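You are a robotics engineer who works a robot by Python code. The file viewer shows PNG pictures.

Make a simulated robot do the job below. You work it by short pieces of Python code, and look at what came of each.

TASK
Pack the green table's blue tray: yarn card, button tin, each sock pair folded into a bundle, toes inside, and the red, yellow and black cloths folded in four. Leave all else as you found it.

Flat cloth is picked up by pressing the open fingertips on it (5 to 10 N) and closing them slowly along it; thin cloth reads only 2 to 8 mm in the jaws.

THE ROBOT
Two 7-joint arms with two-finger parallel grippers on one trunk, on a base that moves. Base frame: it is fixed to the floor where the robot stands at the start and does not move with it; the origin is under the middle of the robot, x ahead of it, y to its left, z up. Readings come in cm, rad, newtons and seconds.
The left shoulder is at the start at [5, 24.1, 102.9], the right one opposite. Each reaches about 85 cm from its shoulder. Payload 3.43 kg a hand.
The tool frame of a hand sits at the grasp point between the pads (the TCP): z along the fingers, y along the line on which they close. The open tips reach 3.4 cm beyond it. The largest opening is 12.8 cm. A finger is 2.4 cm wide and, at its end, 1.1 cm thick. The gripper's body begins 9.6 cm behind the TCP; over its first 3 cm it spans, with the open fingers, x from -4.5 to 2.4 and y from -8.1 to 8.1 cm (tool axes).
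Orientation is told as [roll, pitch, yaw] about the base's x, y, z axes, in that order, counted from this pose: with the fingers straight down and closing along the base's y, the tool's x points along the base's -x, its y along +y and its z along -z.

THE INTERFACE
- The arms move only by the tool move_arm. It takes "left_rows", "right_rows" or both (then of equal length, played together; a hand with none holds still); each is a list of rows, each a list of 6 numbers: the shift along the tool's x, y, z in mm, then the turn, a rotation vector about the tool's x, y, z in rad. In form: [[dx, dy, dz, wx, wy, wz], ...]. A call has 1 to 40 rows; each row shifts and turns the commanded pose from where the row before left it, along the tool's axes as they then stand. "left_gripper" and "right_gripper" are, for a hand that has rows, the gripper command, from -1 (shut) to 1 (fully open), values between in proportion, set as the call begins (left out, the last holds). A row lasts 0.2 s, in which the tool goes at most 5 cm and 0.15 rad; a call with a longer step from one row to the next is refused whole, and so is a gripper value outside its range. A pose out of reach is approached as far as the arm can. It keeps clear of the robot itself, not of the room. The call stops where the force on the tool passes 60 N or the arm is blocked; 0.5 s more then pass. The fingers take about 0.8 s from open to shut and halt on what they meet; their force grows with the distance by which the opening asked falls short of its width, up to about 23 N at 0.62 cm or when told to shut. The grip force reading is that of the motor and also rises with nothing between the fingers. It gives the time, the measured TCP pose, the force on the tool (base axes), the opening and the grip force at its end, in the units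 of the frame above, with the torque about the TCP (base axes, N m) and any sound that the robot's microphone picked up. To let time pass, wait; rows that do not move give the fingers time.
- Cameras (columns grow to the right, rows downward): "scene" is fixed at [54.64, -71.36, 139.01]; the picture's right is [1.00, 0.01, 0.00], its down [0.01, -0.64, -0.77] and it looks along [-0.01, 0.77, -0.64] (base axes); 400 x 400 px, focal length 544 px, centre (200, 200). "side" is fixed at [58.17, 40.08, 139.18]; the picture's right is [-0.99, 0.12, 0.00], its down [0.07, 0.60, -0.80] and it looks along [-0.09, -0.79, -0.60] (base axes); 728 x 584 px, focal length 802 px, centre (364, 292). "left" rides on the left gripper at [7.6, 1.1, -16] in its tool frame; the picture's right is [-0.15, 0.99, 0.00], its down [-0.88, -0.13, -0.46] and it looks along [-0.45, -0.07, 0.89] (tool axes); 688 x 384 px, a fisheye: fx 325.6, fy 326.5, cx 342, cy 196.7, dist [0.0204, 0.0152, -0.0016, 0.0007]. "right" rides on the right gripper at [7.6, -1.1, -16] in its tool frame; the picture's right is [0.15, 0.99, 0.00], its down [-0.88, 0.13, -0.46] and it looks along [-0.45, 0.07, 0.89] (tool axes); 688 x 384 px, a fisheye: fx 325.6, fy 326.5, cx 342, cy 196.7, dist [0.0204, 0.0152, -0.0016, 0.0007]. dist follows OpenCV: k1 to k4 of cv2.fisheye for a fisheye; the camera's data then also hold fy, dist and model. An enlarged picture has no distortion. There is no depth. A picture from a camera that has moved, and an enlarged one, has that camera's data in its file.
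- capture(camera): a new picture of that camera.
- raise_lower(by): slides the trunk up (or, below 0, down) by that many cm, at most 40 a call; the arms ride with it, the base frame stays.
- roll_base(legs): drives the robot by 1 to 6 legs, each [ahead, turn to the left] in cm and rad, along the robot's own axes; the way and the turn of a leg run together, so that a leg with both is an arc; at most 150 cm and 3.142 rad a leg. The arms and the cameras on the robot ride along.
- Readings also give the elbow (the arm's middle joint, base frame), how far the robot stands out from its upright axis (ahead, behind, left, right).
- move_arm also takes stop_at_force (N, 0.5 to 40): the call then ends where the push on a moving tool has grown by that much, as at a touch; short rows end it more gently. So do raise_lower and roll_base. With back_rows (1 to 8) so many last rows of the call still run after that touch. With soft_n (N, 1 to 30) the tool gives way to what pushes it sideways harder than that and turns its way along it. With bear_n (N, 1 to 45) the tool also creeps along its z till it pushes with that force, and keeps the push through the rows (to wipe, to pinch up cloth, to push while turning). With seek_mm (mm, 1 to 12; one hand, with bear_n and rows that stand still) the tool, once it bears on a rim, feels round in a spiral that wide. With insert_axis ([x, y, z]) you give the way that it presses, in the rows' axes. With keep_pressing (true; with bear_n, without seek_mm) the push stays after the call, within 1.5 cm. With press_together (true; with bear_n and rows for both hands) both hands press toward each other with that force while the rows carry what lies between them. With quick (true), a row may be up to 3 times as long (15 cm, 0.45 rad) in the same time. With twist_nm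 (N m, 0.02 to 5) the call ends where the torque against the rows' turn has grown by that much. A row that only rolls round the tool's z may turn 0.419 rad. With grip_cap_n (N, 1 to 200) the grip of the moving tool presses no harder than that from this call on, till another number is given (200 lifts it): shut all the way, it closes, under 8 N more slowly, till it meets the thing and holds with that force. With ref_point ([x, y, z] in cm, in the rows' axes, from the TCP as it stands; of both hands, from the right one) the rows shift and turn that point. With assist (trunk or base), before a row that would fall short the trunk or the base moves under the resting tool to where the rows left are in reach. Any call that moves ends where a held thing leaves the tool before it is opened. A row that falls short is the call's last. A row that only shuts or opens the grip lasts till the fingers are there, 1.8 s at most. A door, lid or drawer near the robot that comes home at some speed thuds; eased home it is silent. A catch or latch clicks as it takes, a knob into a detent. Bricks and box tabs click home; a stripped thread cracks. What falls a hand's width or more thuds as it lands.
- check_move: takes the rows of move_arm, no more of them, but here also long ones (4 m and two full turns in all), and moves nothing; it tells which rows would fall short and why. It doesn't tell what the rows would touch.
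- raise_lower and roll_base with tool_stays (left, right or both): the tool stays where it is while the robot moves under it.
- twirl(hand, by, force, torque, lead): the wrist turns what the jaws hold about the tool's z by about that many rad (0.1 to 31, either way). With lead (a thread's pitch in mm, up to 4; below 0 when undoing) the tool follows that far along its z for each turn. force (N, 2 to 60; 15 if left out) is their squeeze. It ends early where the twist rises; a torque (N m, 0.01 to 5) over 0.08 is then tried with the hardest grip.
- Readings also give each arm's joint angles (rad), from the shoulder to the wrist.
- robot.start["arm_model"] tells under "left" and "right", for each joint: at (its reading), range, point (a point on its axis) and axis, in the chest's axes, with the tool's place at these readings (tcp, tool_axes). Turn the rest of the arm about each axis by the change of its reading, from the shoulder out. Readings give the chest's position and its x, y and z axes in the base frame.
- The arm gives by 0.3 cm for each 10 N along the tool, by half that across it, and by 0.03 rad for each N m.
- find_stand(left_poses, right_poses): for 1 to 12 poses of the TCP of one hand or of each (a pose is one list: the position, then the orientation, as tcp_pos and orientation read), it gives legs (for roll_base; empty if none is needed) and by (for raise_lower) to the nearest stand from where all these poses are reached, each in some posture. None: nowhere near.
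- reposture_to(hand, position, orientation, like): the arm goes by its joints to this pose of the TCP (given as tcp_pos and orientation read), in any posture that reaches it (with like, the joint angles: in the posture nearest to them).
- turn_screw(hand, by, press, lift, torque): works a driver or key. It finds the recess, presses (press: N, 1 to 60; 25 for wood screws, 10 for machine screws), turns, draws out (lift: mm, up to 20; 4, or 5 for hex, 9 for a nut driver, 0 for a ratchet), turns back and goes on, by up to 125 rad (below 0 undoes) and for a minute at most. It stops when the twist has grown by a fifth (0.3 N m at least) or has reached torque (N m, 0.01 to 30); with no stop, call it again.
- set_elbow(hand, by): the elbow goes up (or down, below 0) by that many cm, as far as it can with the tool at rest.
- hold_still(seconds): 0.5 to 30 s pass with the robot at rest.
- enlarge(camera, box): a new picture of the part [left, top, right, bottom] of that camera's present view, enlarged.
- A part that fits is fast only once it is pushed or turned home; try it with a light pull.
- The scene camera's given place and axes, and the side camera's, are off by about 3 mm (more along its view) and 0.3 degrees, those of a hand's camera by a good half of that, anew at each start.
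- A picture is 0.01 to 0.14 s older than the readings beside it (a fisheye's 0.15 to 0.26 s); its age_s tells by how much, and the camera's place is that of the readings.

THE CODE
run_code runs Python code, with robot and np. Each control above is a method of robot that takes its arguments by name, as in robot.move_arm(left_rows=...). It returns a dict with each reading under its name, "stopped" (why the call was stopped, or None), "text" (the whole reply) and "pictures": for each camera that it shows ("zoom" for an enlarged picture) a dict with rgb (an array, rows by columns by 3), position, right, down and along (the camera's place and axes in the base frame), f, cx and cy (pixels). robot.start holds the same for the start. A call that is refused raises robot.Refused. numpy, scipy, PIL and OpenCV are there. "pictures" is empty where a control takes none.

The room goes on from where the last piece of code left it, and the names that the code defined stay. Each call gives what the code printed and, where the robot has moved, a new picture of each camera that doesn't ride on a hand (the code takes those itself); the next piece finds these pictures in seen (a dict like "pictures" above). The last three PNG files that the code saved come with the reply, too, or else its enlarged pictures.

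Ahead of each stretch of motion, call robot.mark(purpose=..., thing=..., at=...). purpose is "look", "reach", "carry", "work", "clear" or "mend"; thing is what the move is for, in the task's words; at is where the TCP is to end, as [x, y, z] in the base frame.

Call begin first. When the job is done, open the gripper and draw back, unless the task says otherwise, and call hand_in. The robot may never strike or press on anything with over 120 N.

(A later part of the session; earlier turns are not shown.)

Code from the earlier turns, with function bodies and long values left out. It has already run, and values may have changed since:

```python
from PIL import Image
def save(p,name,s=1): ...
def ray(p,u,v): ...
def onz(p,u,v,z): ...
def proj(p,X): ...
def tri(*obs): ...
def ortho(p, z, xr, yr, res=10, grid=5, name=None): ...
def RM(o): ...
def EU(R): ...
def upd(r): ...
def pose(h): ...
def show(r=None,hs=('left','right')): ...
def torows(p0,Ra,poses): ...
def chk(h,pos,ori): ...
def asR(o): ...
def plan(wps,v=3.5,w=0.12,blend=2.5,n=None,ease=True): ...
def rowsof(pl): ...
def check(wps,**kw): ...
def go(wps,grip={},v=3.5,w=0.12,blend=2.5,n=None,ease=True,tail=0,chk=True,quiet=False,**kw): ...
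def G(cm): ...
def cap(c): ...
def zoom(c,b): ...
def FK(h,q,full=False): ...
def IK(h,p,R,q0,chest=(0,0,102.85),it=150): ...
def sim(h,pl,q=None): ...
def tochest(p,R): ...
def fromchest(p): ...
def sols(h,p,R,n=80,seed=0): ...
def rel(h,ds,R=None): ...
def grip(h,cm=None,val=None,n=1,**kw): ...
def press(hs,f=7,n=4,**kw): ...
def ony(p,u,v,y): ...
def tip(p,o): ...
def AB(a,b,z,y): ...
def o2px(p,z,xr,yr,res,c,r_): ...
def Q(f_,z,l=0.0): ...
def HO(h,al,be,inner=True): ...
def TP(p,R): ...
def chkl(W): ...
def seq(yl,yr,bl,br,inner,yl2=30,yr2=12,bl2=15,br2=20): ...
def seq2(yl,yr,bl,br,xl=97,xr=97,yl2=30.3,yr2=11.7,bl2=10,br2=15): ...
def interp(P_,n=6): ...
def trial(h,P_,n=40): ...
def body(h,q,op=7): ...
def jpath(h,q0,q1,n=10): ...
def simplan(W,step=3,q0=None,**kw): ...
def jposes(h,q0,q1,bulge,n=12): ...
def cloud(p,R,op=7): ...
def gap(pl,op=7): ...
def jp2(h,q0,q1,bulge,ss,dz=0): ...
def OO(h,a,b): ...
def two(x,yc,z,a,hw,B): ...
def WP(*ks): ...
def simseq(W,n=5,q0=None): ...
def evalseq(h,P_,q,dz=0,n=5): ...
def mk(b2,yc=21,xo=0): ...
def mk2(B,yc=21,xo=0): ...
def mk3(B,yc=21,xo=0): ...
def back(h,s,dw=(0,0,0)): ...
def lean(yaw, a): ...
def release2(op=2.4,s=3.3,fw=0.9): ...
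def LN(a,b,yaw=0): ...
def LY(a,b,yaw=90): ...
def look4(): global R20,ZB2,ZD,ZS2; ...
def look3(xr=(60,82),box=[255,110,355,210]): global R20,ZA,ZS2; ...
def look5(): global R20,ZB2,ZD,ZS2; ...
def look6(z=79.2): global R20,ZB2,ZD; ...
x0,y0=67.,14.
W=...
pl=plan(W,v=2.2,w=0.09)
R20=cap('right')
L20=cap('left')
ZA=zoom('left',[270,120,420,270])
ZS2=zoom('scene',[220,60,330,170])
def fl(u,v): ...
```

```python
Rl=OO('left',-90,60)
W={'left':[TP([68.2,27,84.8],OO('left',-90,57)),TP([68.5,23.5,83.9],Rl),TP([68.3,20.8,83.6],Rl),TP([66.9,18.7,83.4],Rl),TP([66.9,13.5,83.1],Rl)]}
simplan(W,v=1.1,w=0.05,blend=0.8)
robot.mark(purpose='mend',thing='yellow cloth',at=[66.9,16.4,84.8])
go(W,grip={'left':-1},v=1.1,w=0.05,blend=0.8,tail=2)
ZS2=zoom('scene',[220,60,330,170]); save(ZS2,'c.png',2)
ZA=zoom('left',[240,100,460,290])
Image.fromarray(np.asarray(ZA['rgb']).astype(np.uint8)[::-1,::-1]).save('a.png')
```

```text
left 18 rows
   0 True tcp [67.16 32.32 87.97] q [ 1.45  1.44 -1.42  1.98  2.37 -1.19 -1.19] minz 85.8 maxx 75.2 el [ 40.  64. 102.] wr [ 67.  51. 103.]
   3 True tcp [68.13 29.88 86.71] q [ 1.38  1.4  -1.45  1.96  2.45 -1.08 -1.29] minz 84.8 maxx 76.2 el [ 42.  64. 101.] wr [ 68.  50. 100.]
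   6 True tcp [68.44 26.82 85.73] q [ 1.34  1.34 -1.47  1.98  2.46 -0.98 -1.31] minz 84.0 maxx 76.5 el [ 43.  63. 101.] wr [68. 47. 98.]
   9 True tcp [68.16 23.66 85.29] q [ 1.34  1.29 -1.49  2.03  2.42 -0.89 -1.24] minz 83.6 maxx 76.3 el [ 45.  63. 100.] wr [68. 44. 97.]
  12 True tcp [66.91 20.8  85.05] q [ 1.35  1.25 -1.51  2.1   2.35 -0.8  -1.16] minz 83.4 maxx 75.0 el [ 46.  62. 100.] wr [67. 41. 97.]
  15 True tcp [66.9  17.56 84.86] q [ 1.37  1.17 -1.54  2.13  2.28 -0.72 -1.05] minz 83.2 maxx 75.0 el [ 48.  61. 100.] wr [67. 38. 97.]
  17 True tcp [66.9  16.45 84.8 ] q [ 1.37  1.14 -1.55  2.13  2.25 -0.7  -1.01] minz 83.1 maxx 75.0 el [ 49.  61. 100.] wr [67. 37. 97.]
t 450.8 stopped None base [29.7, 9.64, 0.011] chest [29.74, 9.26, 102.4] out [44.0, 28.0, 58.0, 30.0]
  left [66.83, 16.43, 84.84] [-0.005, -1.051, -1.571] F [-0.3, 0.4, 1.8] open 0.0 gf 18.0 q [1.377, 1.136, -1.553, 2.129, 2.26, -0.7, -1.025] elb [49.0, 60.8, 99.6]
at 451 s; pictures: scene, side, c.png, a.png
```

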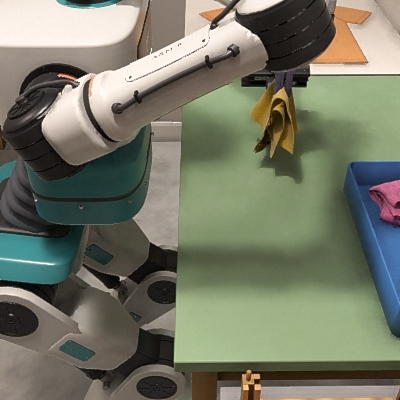

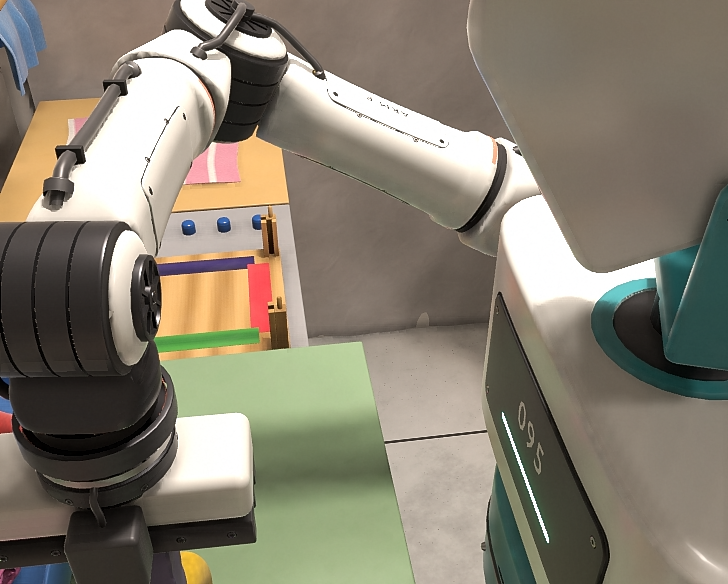

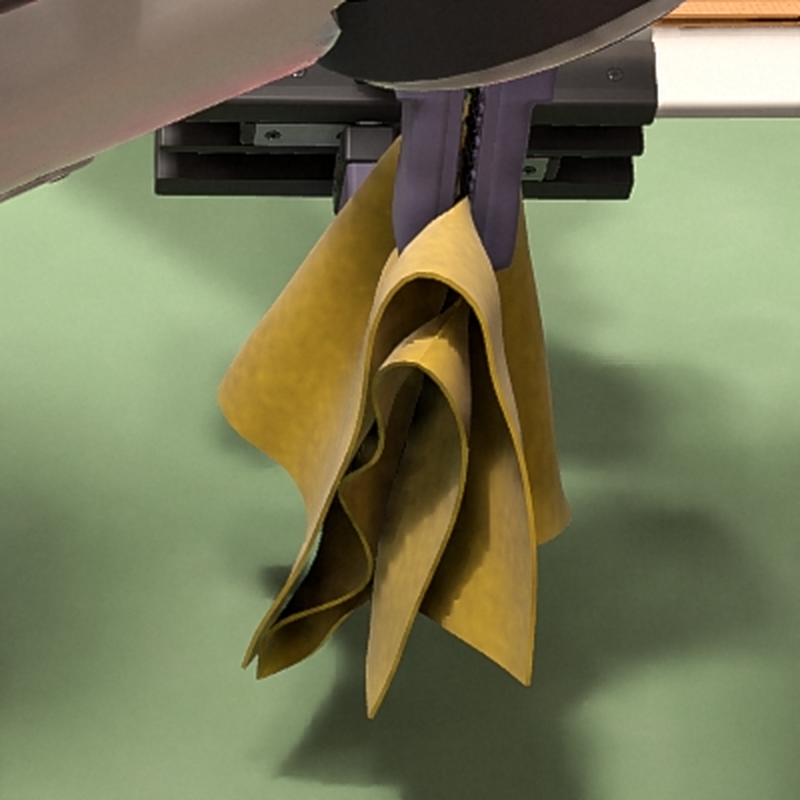

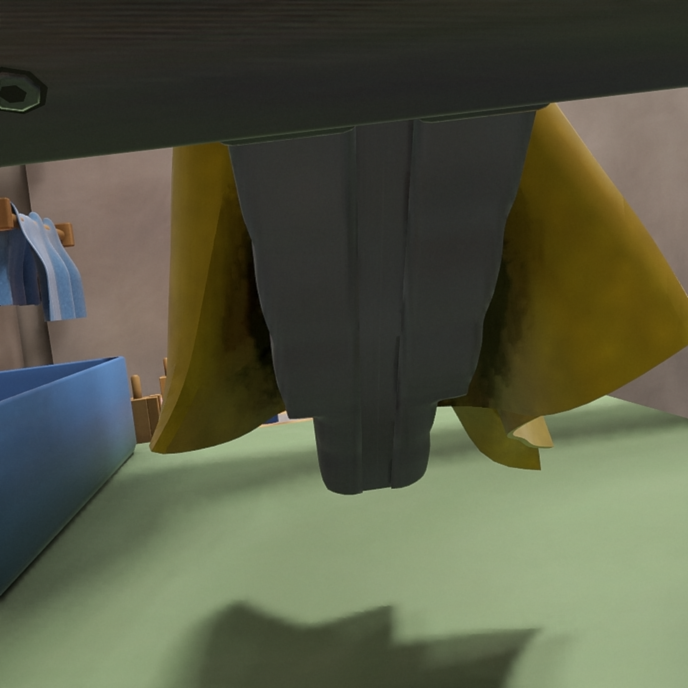

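```python
W={'right':[TP([67,14,89.2],LY(0,0,90))],'left':[TP([67.0,11.6,82.8],OO('left',-90,62))]}
robot.mark(purpose='mend',thing='yellow cloth',at=[67,14,92.6])
go(W,grip={'left':G(7.5)},n=5,tail=2)
ZS2=zoom('scene',[220,70,330,180]); save(ZS2,'c.png',2)
ZA=zoom('left',[220,80,480,310])
Image.fromarray(np.asarray(ZA['rgb']).astype(np.uint8)[::-1,::-1]).save('a.png')
R20=cap('right'); save(R20,'b.png',1.2)
```

```text
t 452.4 stopped None base [29.7, 9.64, 0.011] chest [29.74, 9.26, 102.46] out [44.0, 28.0, 57.0, 30.0]
  right [66.95, 14.0, 92.61] [-0.005, 0.002, 1.571] F [-0.6, 1.7, -0.8] open 0.34 gf 22.3 q [2.019, 0.101, -1.62, 1.609, 2.012, -1.557, -0.072] elb [62.9, -15.8, 115.8]
  left [67.02, 14.56, 84.43] [0.009, -1.077, -1.578] F [-0.9, 0.6, 1.3] open 7.51 gf 0.1 q [1.384, 1.089, -1.595, 2.128, 2.253, -0.623, -1.025] elb [50.2, 60.1, 99.4]
at 453 s; pictures: scene, side, c.png, a.png, b.png
```

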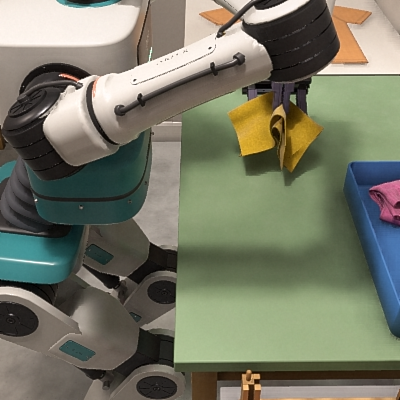

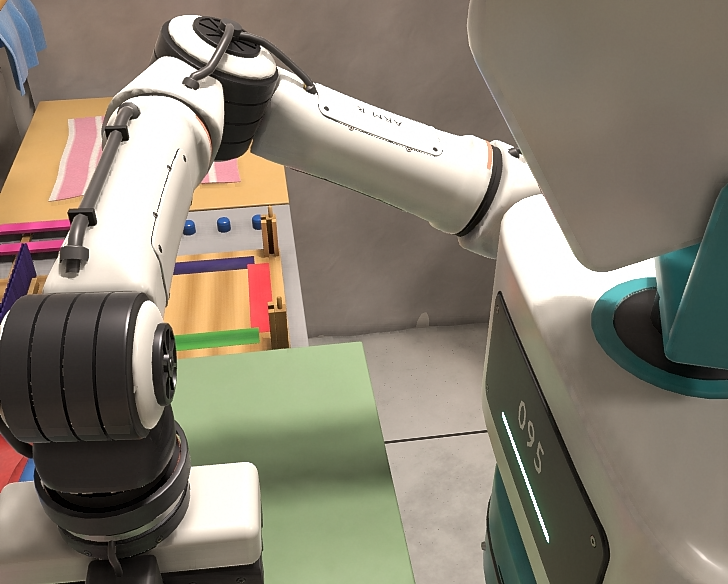

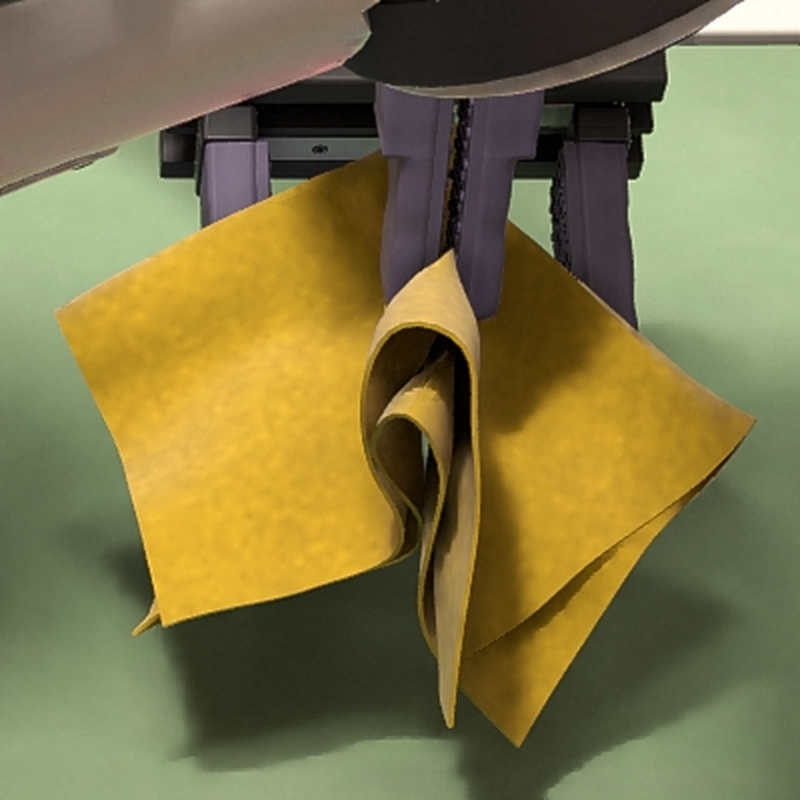

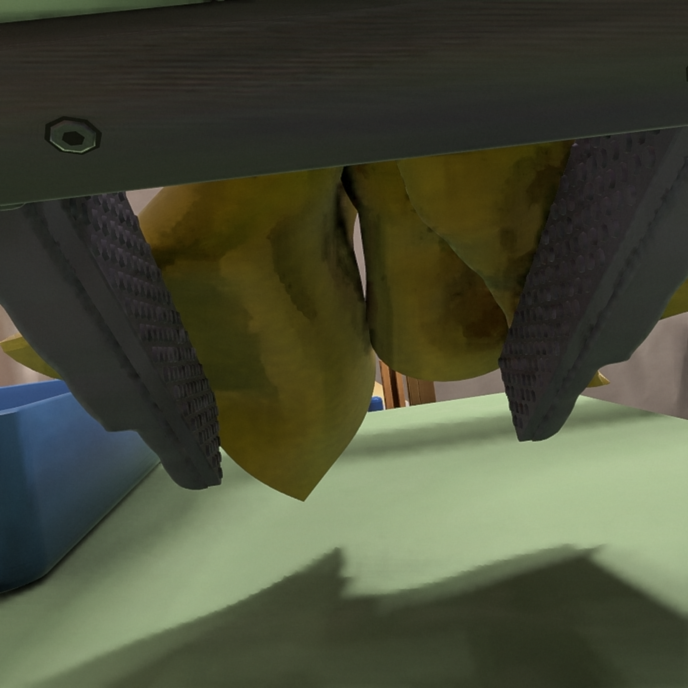

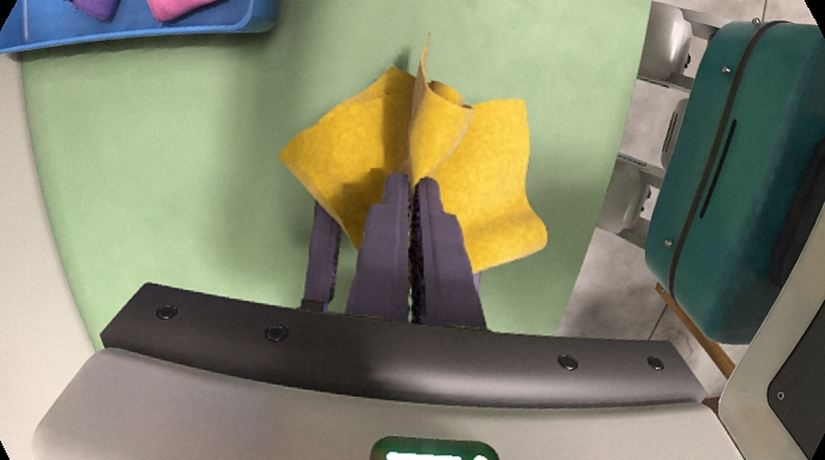

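```python
print(ZA['rgb'].shape)
H_,W_=ZA['rgb'].shape[:2]
for nm,(u,v) in {'slit':(362,250),'slit top':(350,185),'slit low':(372,340),'Bin corner':(305,498)}.items():
    print(nm,[ony(ZA,W_-u,H_-v,y).round(1) for y in (12,10,8)])
print(tri((ZA,W_-305,H_-498),(ZS2,520/2,745/2)))
print(tri((R20,429/1.2,34/1.2),(ZS2,450/2,727/2)))
W={'right':[TP([67,14,91.2],LY(0,0,90)),TP([67,14,91.2],LY(0,0,90)),TP([67,14,88.7],LY(0,0,90))],'left':[TP([66.8,12,84.3],OO('left',-90,70)),TP([66.8,7,84.3],OO('left',-90,73)),TP([66.8,6.5,84],OO('left',-90,73))]}
simseq(W); print(chkl(W)); 
print(gap(plan(W,v=1.2),op=7).round(1))
p,R=W['left'][-1]; print(cloud(p,R,8)[:,2].min())
```

```text
(688, 688, 3)
slit [array([66.5, 12. , 87.1]), array([66.4, 10. , 87.2]), array([66.3,  8. , 87.4])]
slit top [array([66.6, 12. , 88.8]), array([66.5, 10. , 89.1]), array([66.4,  8. , 89.5])]
slit low [array([66.6, 12. , 84.7]), array([66.5, 10. , 84.7]), array([66.3,  8. , 84.6])]
Bin corner [array([68.9, 12. , 80.9]), array([69. , 10. , 80.5]), array([69.,  8., 80.])]
(array([69.67,  7.87, 80.17]), [0.64, 0.64])
(array([67.58,  5.17, 82.91]), [0.45, 0.45])
right True tcp [67.  14.  94.6] q [ 2.04  0.1  -1.59  1.57  2.04 -1.59 -0.09] marg 0.41 el [ 63. -16. 117.] wr [ 67.  14. 118.]
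right True tcp [67.  14.  94.6] q [ 2.04  0.1  -1.59  1.57  2.04 -1.59 -0.09] marg 0.41 el [ 63. -16. 117.] wr [ 67.  14. 118.]
right True tcp [67.  14.  92.1] q [ 2.01  0.1  -1.63  1.61  2.01 -1.55 -0.07] marg 0.41 el [ 63. -16. 116.] wr [ 67.  14. 116.]
left True tcp [66.8 15.2 85.5] q [ 1.23  1.14 -1.48  2.11  2.47 -0.63 -1.28] marg 0.39 el [48. 61. 98.] wr [67. 37. 94.]
left True tcp [66.8 10.3 85.3] q [ 1.21  1.   -1.52  2.1   2.43 -0.49 -1.24] marg 0.40 el [52. 59. 96.] wr [67. 33. 92.]
left True tcp [66.8  9.8 85. ] q [ 1.21  0.98 -1.52  2.1   2.42 -0.48 -1.24] marg 0.41 el [52. 58. 96.] wr [67. 32. 92.]
every row is in reach
[4.6 5.  5.2 5.3 5.  4.6 4.1 3.4 2.8 2.6]
80.10896351199074
at 453 s; pictures: scene, side
```

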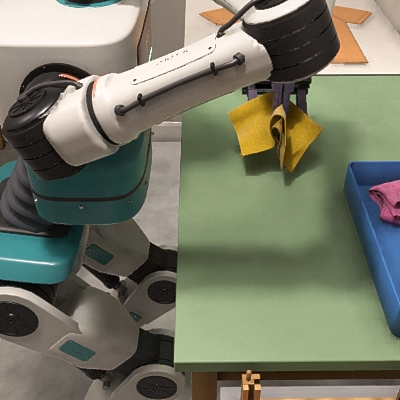

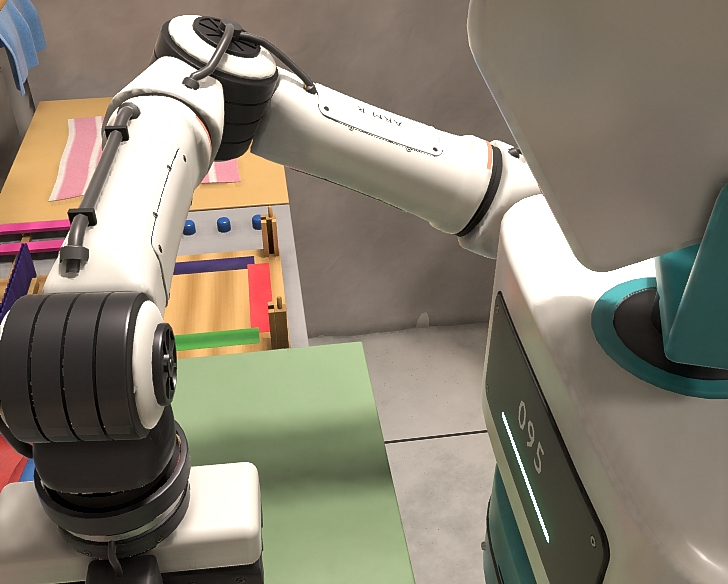

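```python
W={'right':[TP([67,14,91.3],LY(0,0,90)),TP([67,14,91.6],LY(0,0,90))],'left':[TP([66.6,12,84.3],OO('left',-90,73)),TP([66.5,7.3,84.7],OO('left',-90,75))]}
print(cloud(*W['left'][-1],8)[:,2].min())
robot.mark(purpose='mend',thing='yellow cloth',at=[66.5,10.6,85.6])
go(W,grip={'left':-1},v=1.0,w=0.04,blend=0.8,tail=2)
ZS2=zoom('scene',[220,70,330,180]); save(ZS2,'c.png',2)
R20=cap('right'); save(R20,'b.png',1.2)
```

```text
80.06183121209821
t 455.5 stopped None base [29.7, 9.64, 0.011] chest [29.74, 9.26, 102.51] out [44.0, 28.0, 56.0, 30.0]
  right [67.02, 13.78, 94.79] [0.007, 0.014, 1.571] F [-2.8, -4.7, -6.3] open 0.34 gf 23.3 q [2.042, 0.094, -1.59, 1.562, 2.046, -1.616, -0.094] elb [62.6, -15.5, 116.6]
  left [66.55, 10.78, 85.75] [0.007, -1.318, -1.572] F [-0.8, 6.2, 5.3] open 0.2 gf 22.9 q [1.157, 1.026, -1.471, 2.107, 2.494, -0.496, -1.328] elb [50.7, 59.0, 95.5]
at 456 s; pictures: scene, side, c.png, b.png
```

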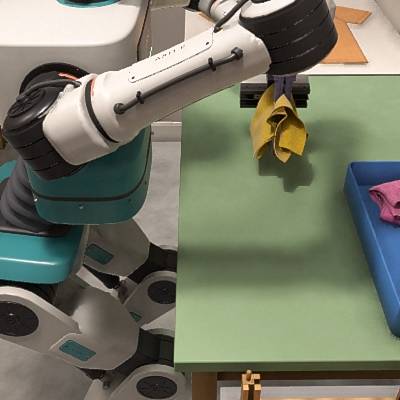

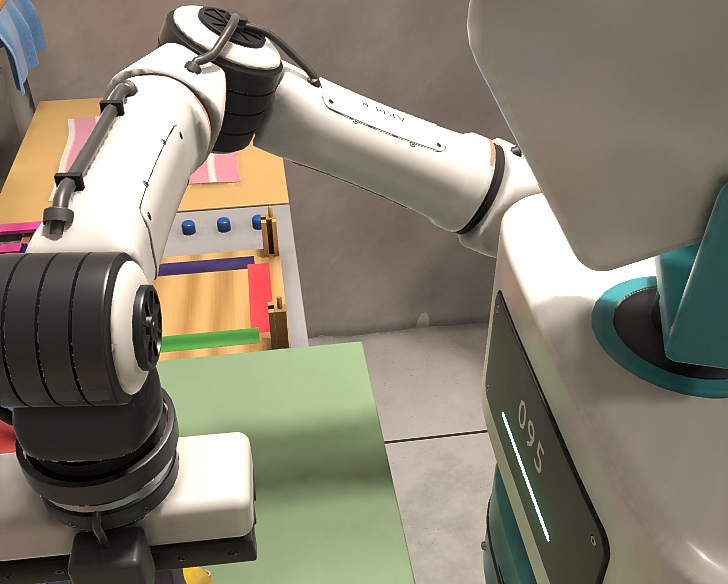

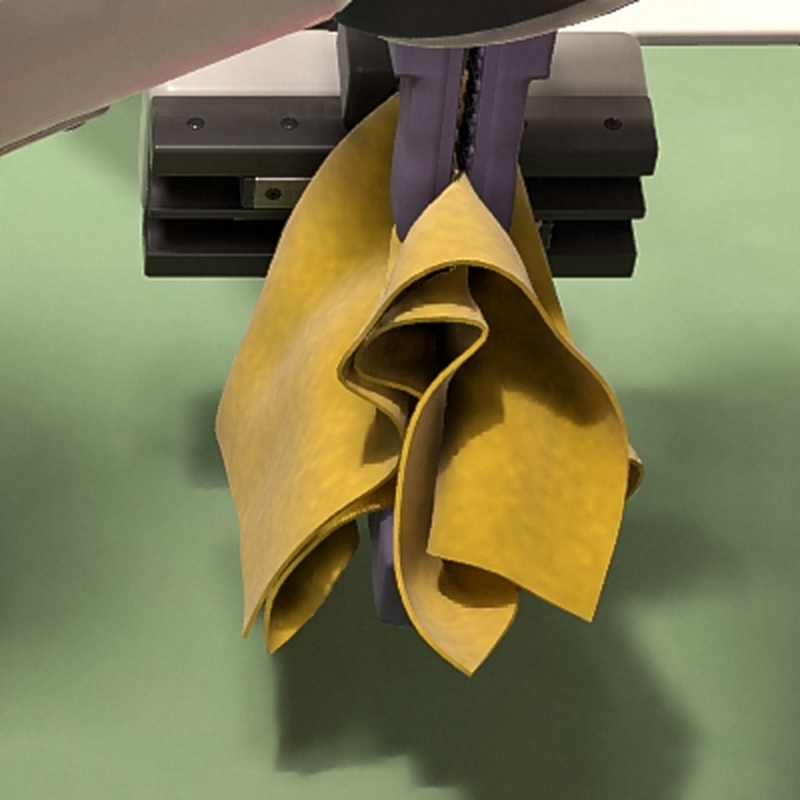

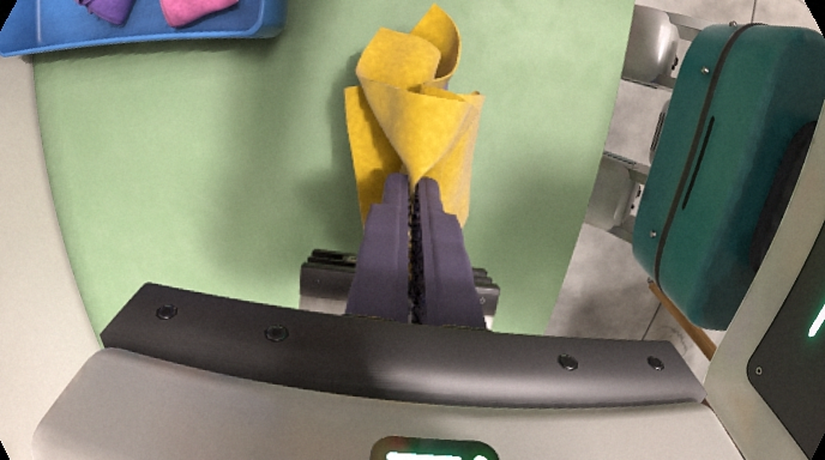

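```python
W={'right':[TP([67,14,89.3],LY(0,0,90))],'left':[TP([66.7,7.3,84.3],OO('left',-90,75))]}
robot.mark(purpose='mend',thing='yellow cloth',at=[67,14,92.7])
go(W,grip={'left':G(8.5)},n=5,tail=2)
ZS2=zoom('scene',[220,70,330,180]); save(ZS2,'c.png',2)
R20=cap('right'); save(R20,'b.png',1.2)
ZA=zoom('left',[220,80,480,310])
Image.fromarray(np.asarray(ZA['rgb']).astype(np.uint8)[::-1,::-1]).save('a.png')
```

```text
t 457.4 stopped None base [29.7, 9.64, 0.011] chest [29.74, 9.26, 102.51] out [44.0, 28.0, 55.0, 30.0]
  right [67.08, 14.27, 92.88] [-0.002, -0.014, 1.573] F [-1.3, 0.6, -2.3] open 0.34 gf 22.9 q [2.007, 0.103, -1.602, 1.602, 2.004, -1.56, -0.075] elb [63.1, -15.8, 115.6]
  left [66.59, 10.42, 85.08] [0.005, -1.302, -1.581] F [-1.7, 1.1, 1.7] open 8.5 gf 0.0 q [1.164, 1.005, -1.485, 2.093, 2.471, -0.501, -1.316] elb [51.3, 58.6, 95.4]
at 458 s; pictures: scene, side, c.png, b.png, a.png
```

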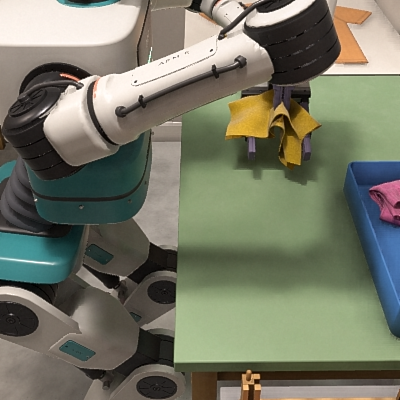

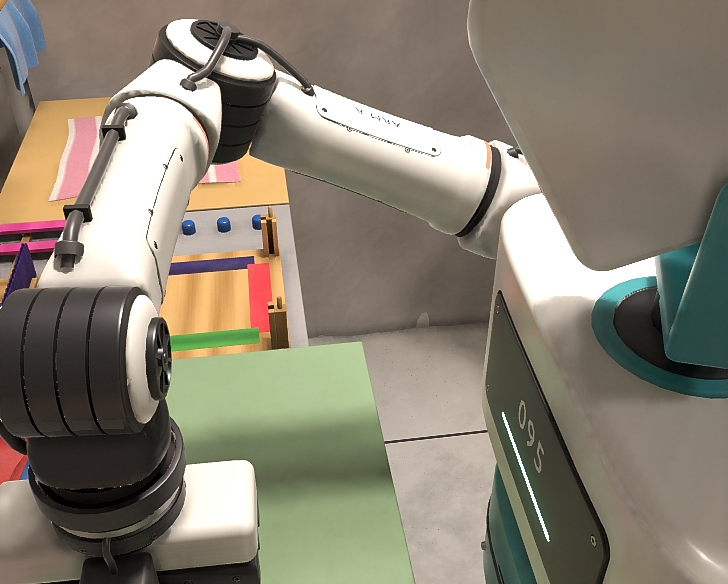

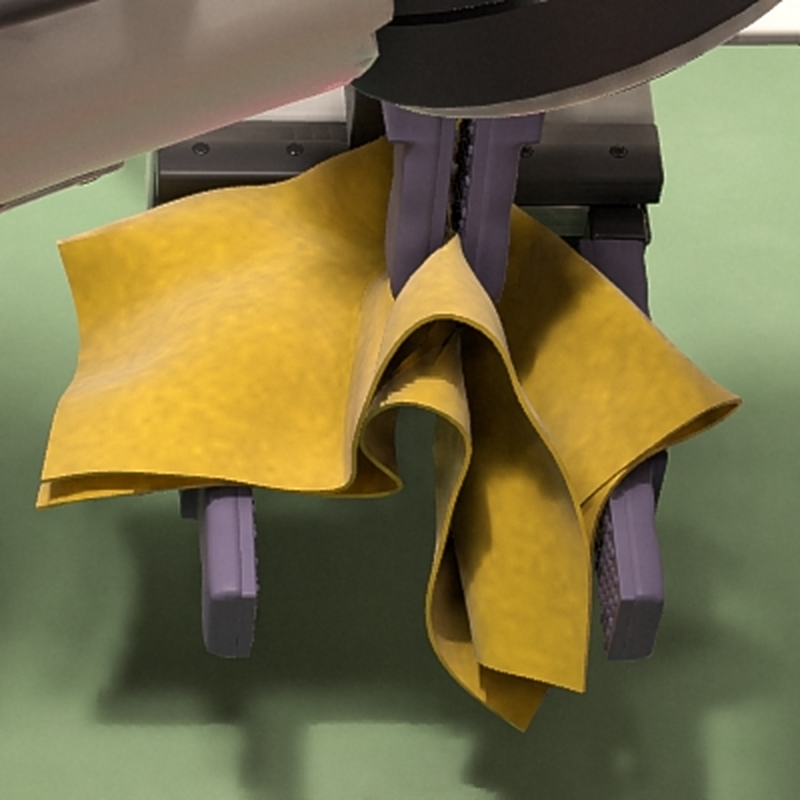

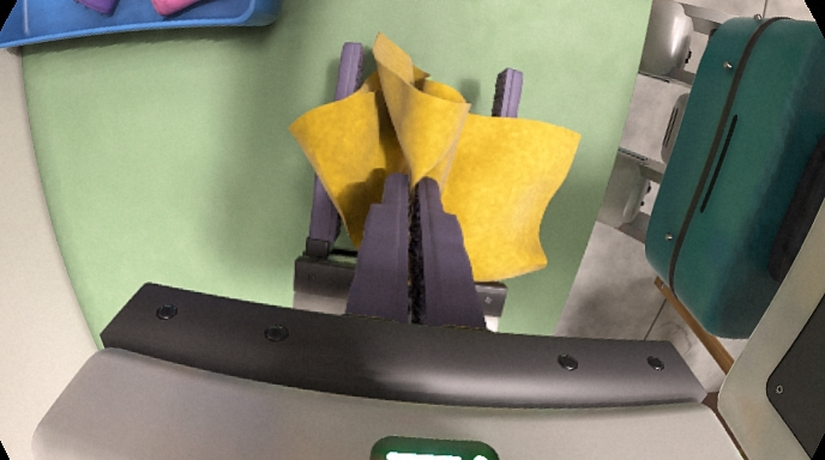

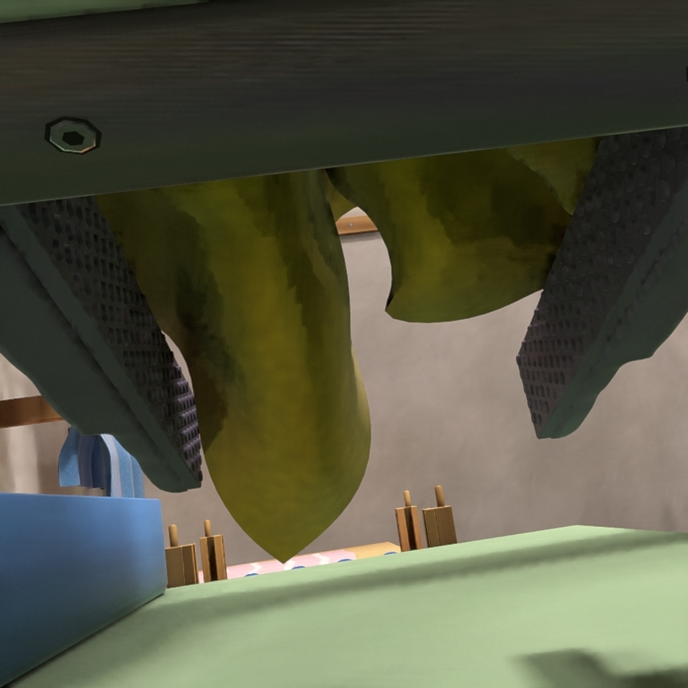

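```python
W={'right':[TP([70,16,88.2],LY(0,0,90)),TP([69,17,85.6],LY(0,0,90)),TP([65.8,18,83.4],LY(0,0,90))],
   'left':[TP([69.6,9.3,83.3],OO('left',-90,73)),TP([68.6,10.8,81.8],OO('left',-90,68)),TP([65.4,12.5,80.8],OO('left',-90,64))]}
pl=plan(W,v=1.0,w=0.04,blend=1.2); print(gap(pl,op=9).round(1)); print([round(cloud(*a,9)[:,2].min(),1) for a in pl['left']])
simplan(W,v=1.0,w=0.04,blend=1.2,step=5)
robot.mark(purpose='mend',thing='yellow cloth',at=[65.8,18,86.8])
go(W,grip={'left':G(9.5)},v=1.0,w=0.04,blend=1.2,tail=2)
ZS2=zoom('scene',[215,70,335,190]); save(ZS2,'c.png',2)
R20=cap('right'); save(R20,'b.png',1.2)
ZA=zoom('left',[220,80,480,310])
Image.fromarray(np.asarray(ZA['rgb']).astype(np.uint8)[::-1,::-1]).save('a.png')
```

```text
[3.3 3.2 3.  2.9 2.6 2.2 1.7 1.3 1.1 1.  1.2 1.3 1.2]
[np.float64(79.7), np.float64(79.6), np.float64(79.5), np.float64(79.5), np.float64(79.5), np.float64(79.6), np.float64(79.7), np.float64(79.8), np.float64(79.9), np.float64(80.1), np.float64(80.2), np.float64(80.3), np.float64(80.3)]
right 13 rows
   0 True tcp [67.33 14.42 92.77] q [ 2.    0.1  -1.6   1.59  2.   -1.56 -0.08] minz 89.4 maxx 75.4 el [ 63. -16. 115.] wr [ 67.  14. 116.]
   5 True tcp [69.58 16.37 90.61] q [ 1.96  0.02 -1.65  1.46  1.96 -1.55 -0.14] minz 87.2 maxx 77.7 el [ 64. -13. 114.] wr [ 70.  16. 114.]
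  10 True tcp [66.59 17.74 87.35] q [ 1.93 -0.02 -1.67  1.56  1.93 -1.47 -0.03] minz 84.0 maxx 74.7 el [ 64. -12. 113.] wr [ 67.  18. 111.]
  12 True tcp [65.8 18.  86.8] q [ 1.93 -0.02 -1.68  1.58  1.93 -1.46  0.  ] minz 83.4 maxx 73.9 el [ 64. -12. 113.] wr [ 66.  18. 110.]
left 13 rows
   0 True tcp [66.85 10.6  85.01] q [ 1.16  1.01 -1.48  2.08  2.47 -0.51 -1.32] minz 79.7 maxx 75.0 el [51. 59. 95.] wr [67. 33. 91.]
   5 True tcp [69.2  13.08 83.83] q [ 1.19  1.02 -1.48  2.    2.47 -0.61 -1.32] minz 79.6 maxx 77.3 el [51. 59. 96.] wr [69. 35. 91.]
  10 True tcp [66.2  15.15 82.49] q [ 1.27  1.12 -1.58  2.12  2.34 -0.59 -1.2 ] minz 80.2 maxx 74.3 el [49. 61. 98.] wr [66. 37. 92.]
  12 True tcp [65.4  15.56 82.29] q [ 1.28  1.14 -1.59  2.15  2.31 -0.59 -1.18] minz 80.3 maxx 73.5 el [48. 61. 98.] wr [65. 37. 93.]
t 460.6 stopped None base [29.7, 9.64, 0.011] chest [29.74, 9.26, 102.49] out [42.0, 28.0, 58.0, 29.0]
  right [65.72, 17.97, 86.81] [-0.005, -0.002, 1.573] F [-1.1, 0.5, -1.2] open 0.34 gf 23.3 q [1.929, -0.021, -1.677, 1.592, 1.922, -1.456, 0.007] elb [64.0, -12.0, 113.1]
  left [65.44, 15.49, 82.21] [-0.009, -1.119, -1.564] F [-0.3, -0.5, 1.3] open 9.52 gf 0.0 q [1.276, 1.141, -1.592, 2.145, 2.314, -0.592, -1.176] elb [48.5, 60.9, 98.2]
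at 461 s; pictures: scene, side, c.png, b.png, a.png
```

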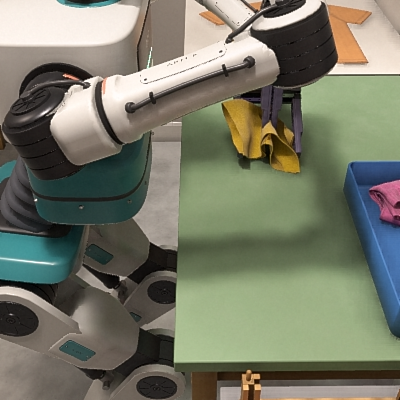

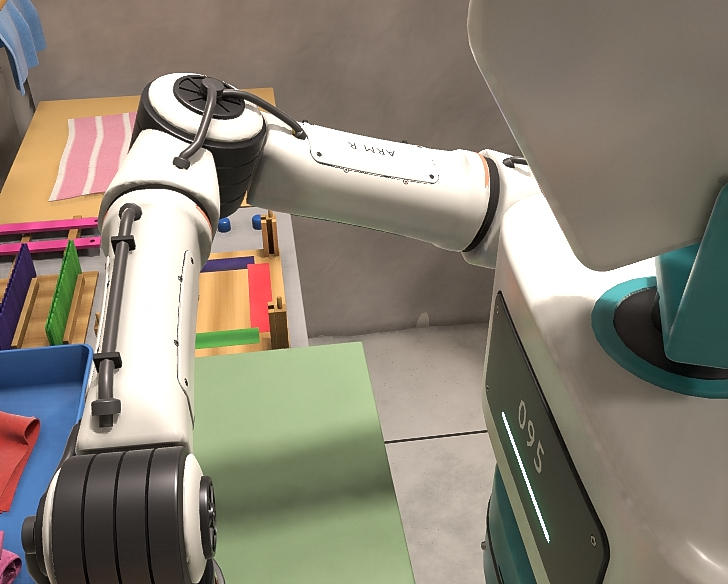

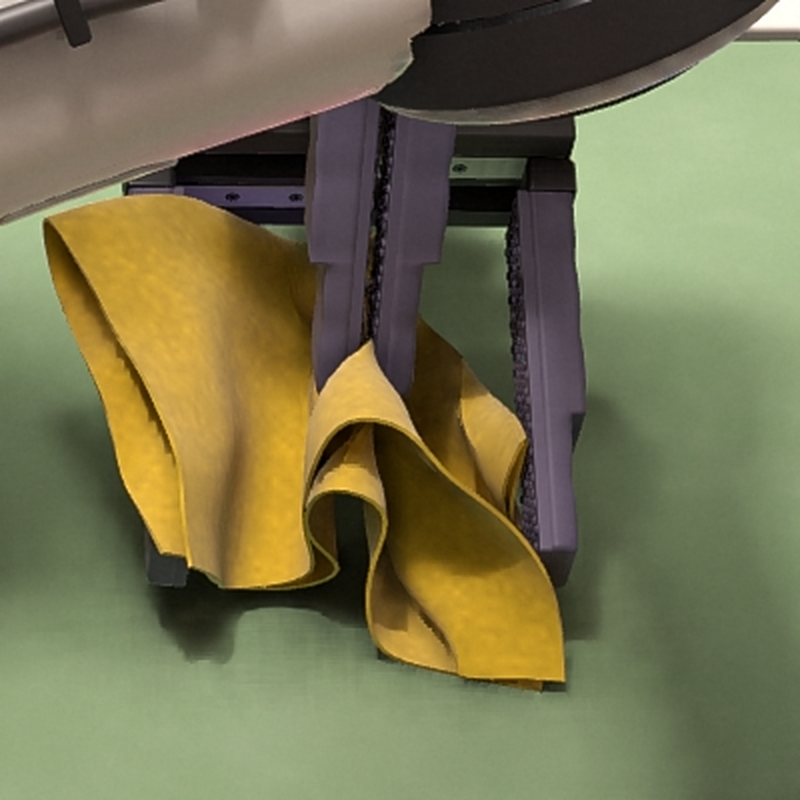

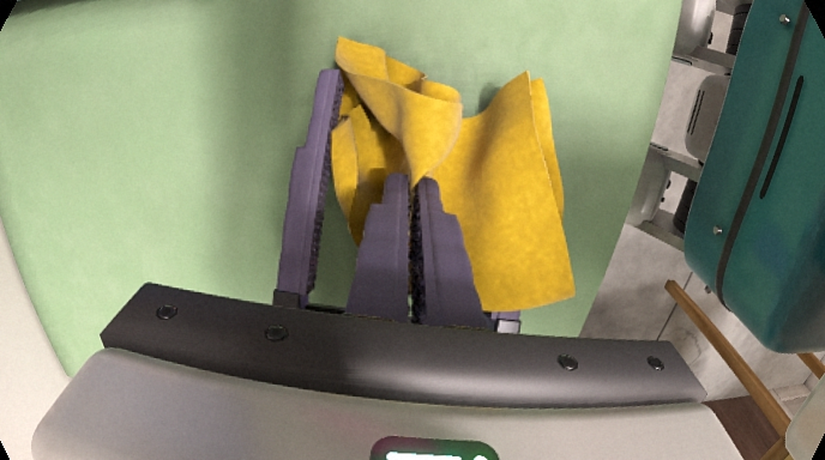

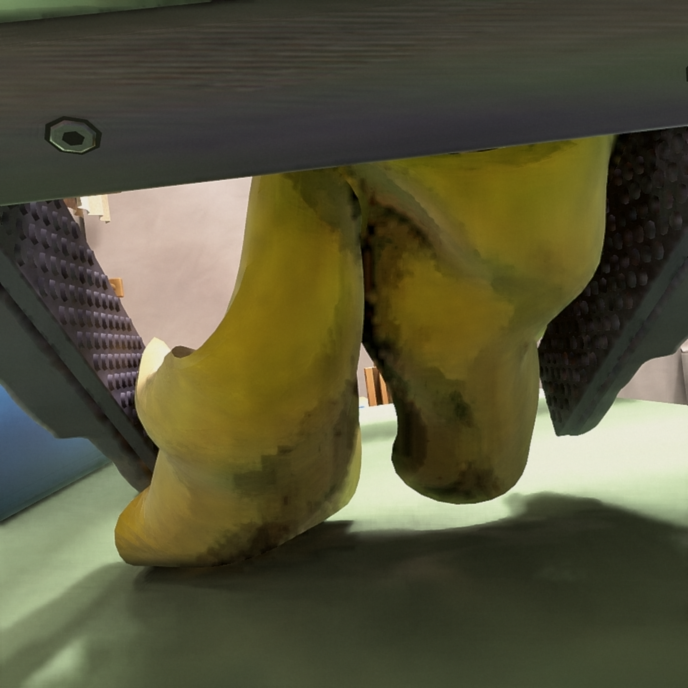

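```python
W={'right':[TP([65.8,18,82.8],LY(0,0,90)),TP([65.8,18,82.3],LY(0,0,90)),TP([65.8,18,82.3],LY(0,0,90))],
   'left':[TP([66.8,17.5,80.6],OO('left',-90,61)),TP([66.8,26.5,80.5],OO('left',-90,54)),TP([66.8,33,84],OO('left',-90,45))]}
robot.mark(purpose='mend',thing='yellow cloth',at=[66.8,35.4,86.4])
go(W,grip={'left':G(12.6)},v=1.7,w=0.06,blend=1.5,tail=2)
ZS2=zoom('scene',[215,70,335,190]); save(ZS2,'c.png',2)
R20=cap('right'); save(R20,'b.png',1.2)
ZA=zoom('left',[240,110,460,280])
Image.fromarray(np.asarray(ZA['rgb']).astype(np.uint8)[::-1,::-1]).save('a.png')
```

```text
t 464.4 stopped None base [29.7, 9.64, 0.011] chest [29.74, 9.26, 102.49] out [45.0, 28.0, 61.0, 29.0]
  right [65.85, 17.98, 85.71] [0.004, 0.007, 1.573] F [-0.7, -0.5, -2.9] open 0.34 gf 23.2 q [1.906, -0.03, -1.691, 1.581, 1.911, -1.45, 0.003] elb [64.2, -11.7, 112.5]
  left [66.73, 35.42, 86.4] [0.005, -0.785, -1.574] F [-1.5, 0.2, 1.0] open 12.61 gf 0.1 q [1.396, 1.48, -1.367, 1.967, 2.285, -1.262, -1.197] elb [39.1, 64.1, 102.1]
at 464 s; pictures: scene, side, c.png, b.png, a.png
```

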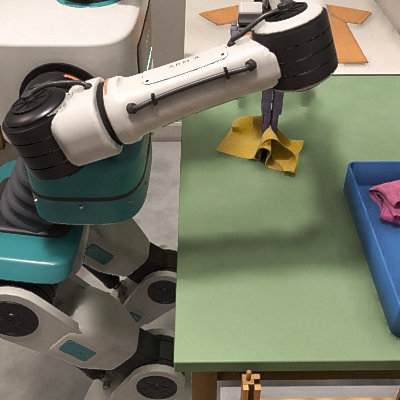

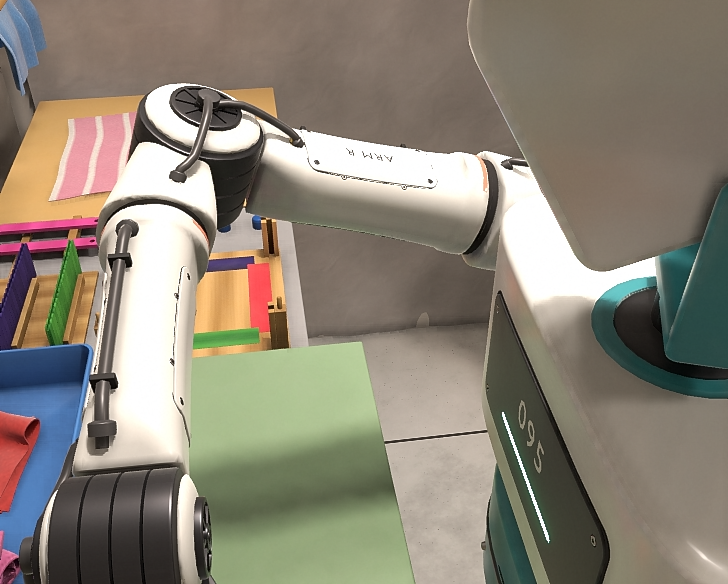

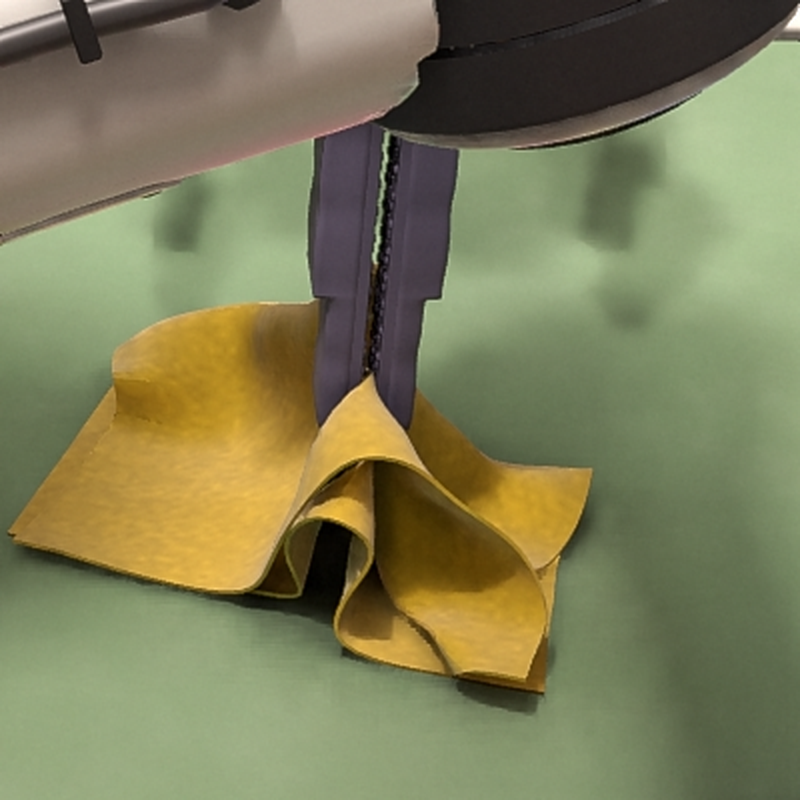

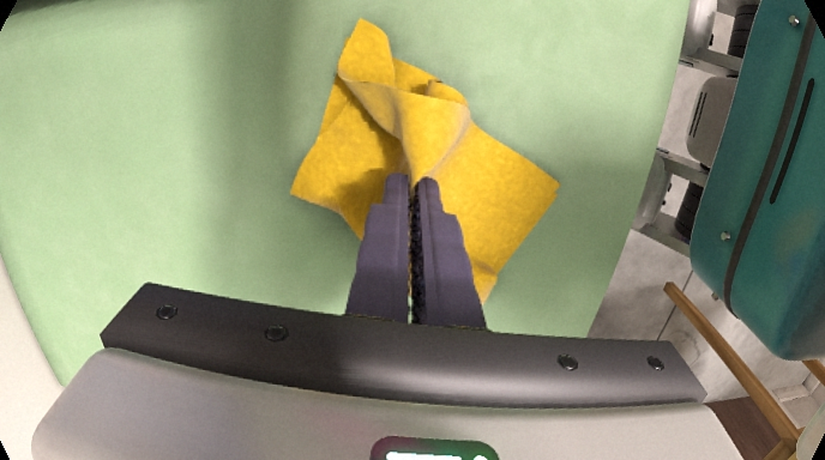

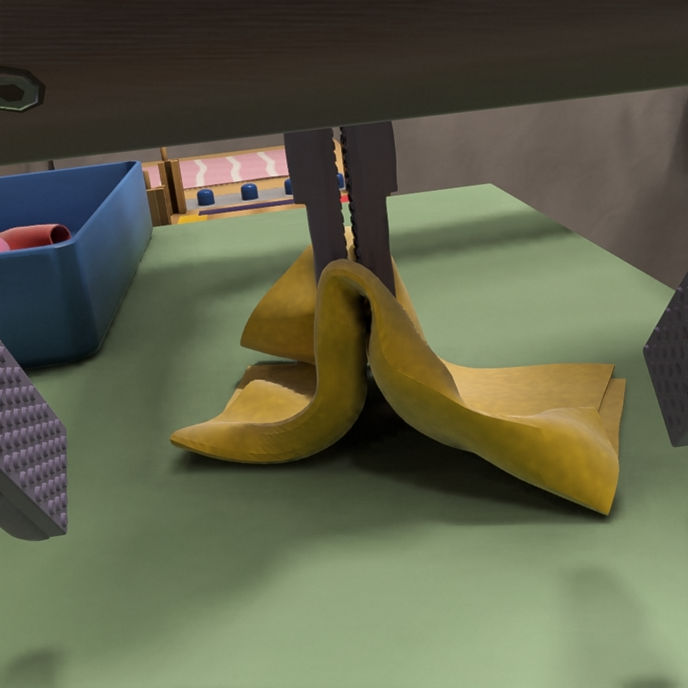

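```python
robot.mark(purpose='mend',thing='yellow cloth',at=[66.3,18.3,83.2])
go({'right':[TP([66.3,18.3,79.9],LY(0,0,90))]},n=5,tail=1)
ZA=zoom('left',[240,110,460,280])
Image.fromarray(np.asarray(ZA['rgb']).astype(np.uint8)[::-1,::-1]).save('b.png')
grip('right',cm=6,n=4,grip_cap_n=200)
ZS2=zoom('scene',[210,75,330,195]); save(ZS2,'c.png',2)
R20=cap('right')
ZA=zoom('left',[240,110,460,280])
Image.fromarray(np.asarray(ZA['rgb']).astype(np.uint8)[::-1,::-1]).save('a.png')
```

```text
t 465.7 stopped None base [29.7, 9.64, 0.011] chest [29.74, 9.26, 102.49] out [45.0, 28.0, 61.0, 29.0]
  right [66.34, 18.4, 83.34] [0.003, -0.002, 1.564] F [-0.5, -0.6, -0.9] open 0.34 gf 22.9 q [1.862, -0.04, -1.723, 1.569, 1.869, -1.412, 0.007] elb [64.6, -11.4, 111.1]
t 467.5 stopped None base [29.7, 9.64, 0.011] chest [29.74, 9.26, 102.57] out [45.0, 28.0, 61.0, 29.0]
  right [66.33, 18.33, 83.28] [-0.002, -0.003, 1.564] F [-1.0, -1.0, -2.5] open 6.05 gf 0.0 q [1.874, -0.04, -1.738, 1.58, 1.876, -1.395, 0.009] elb [64.5, -11.4, 111.5]
at 468 s; pictures: scene, side, b.png, c.png, a.png
```

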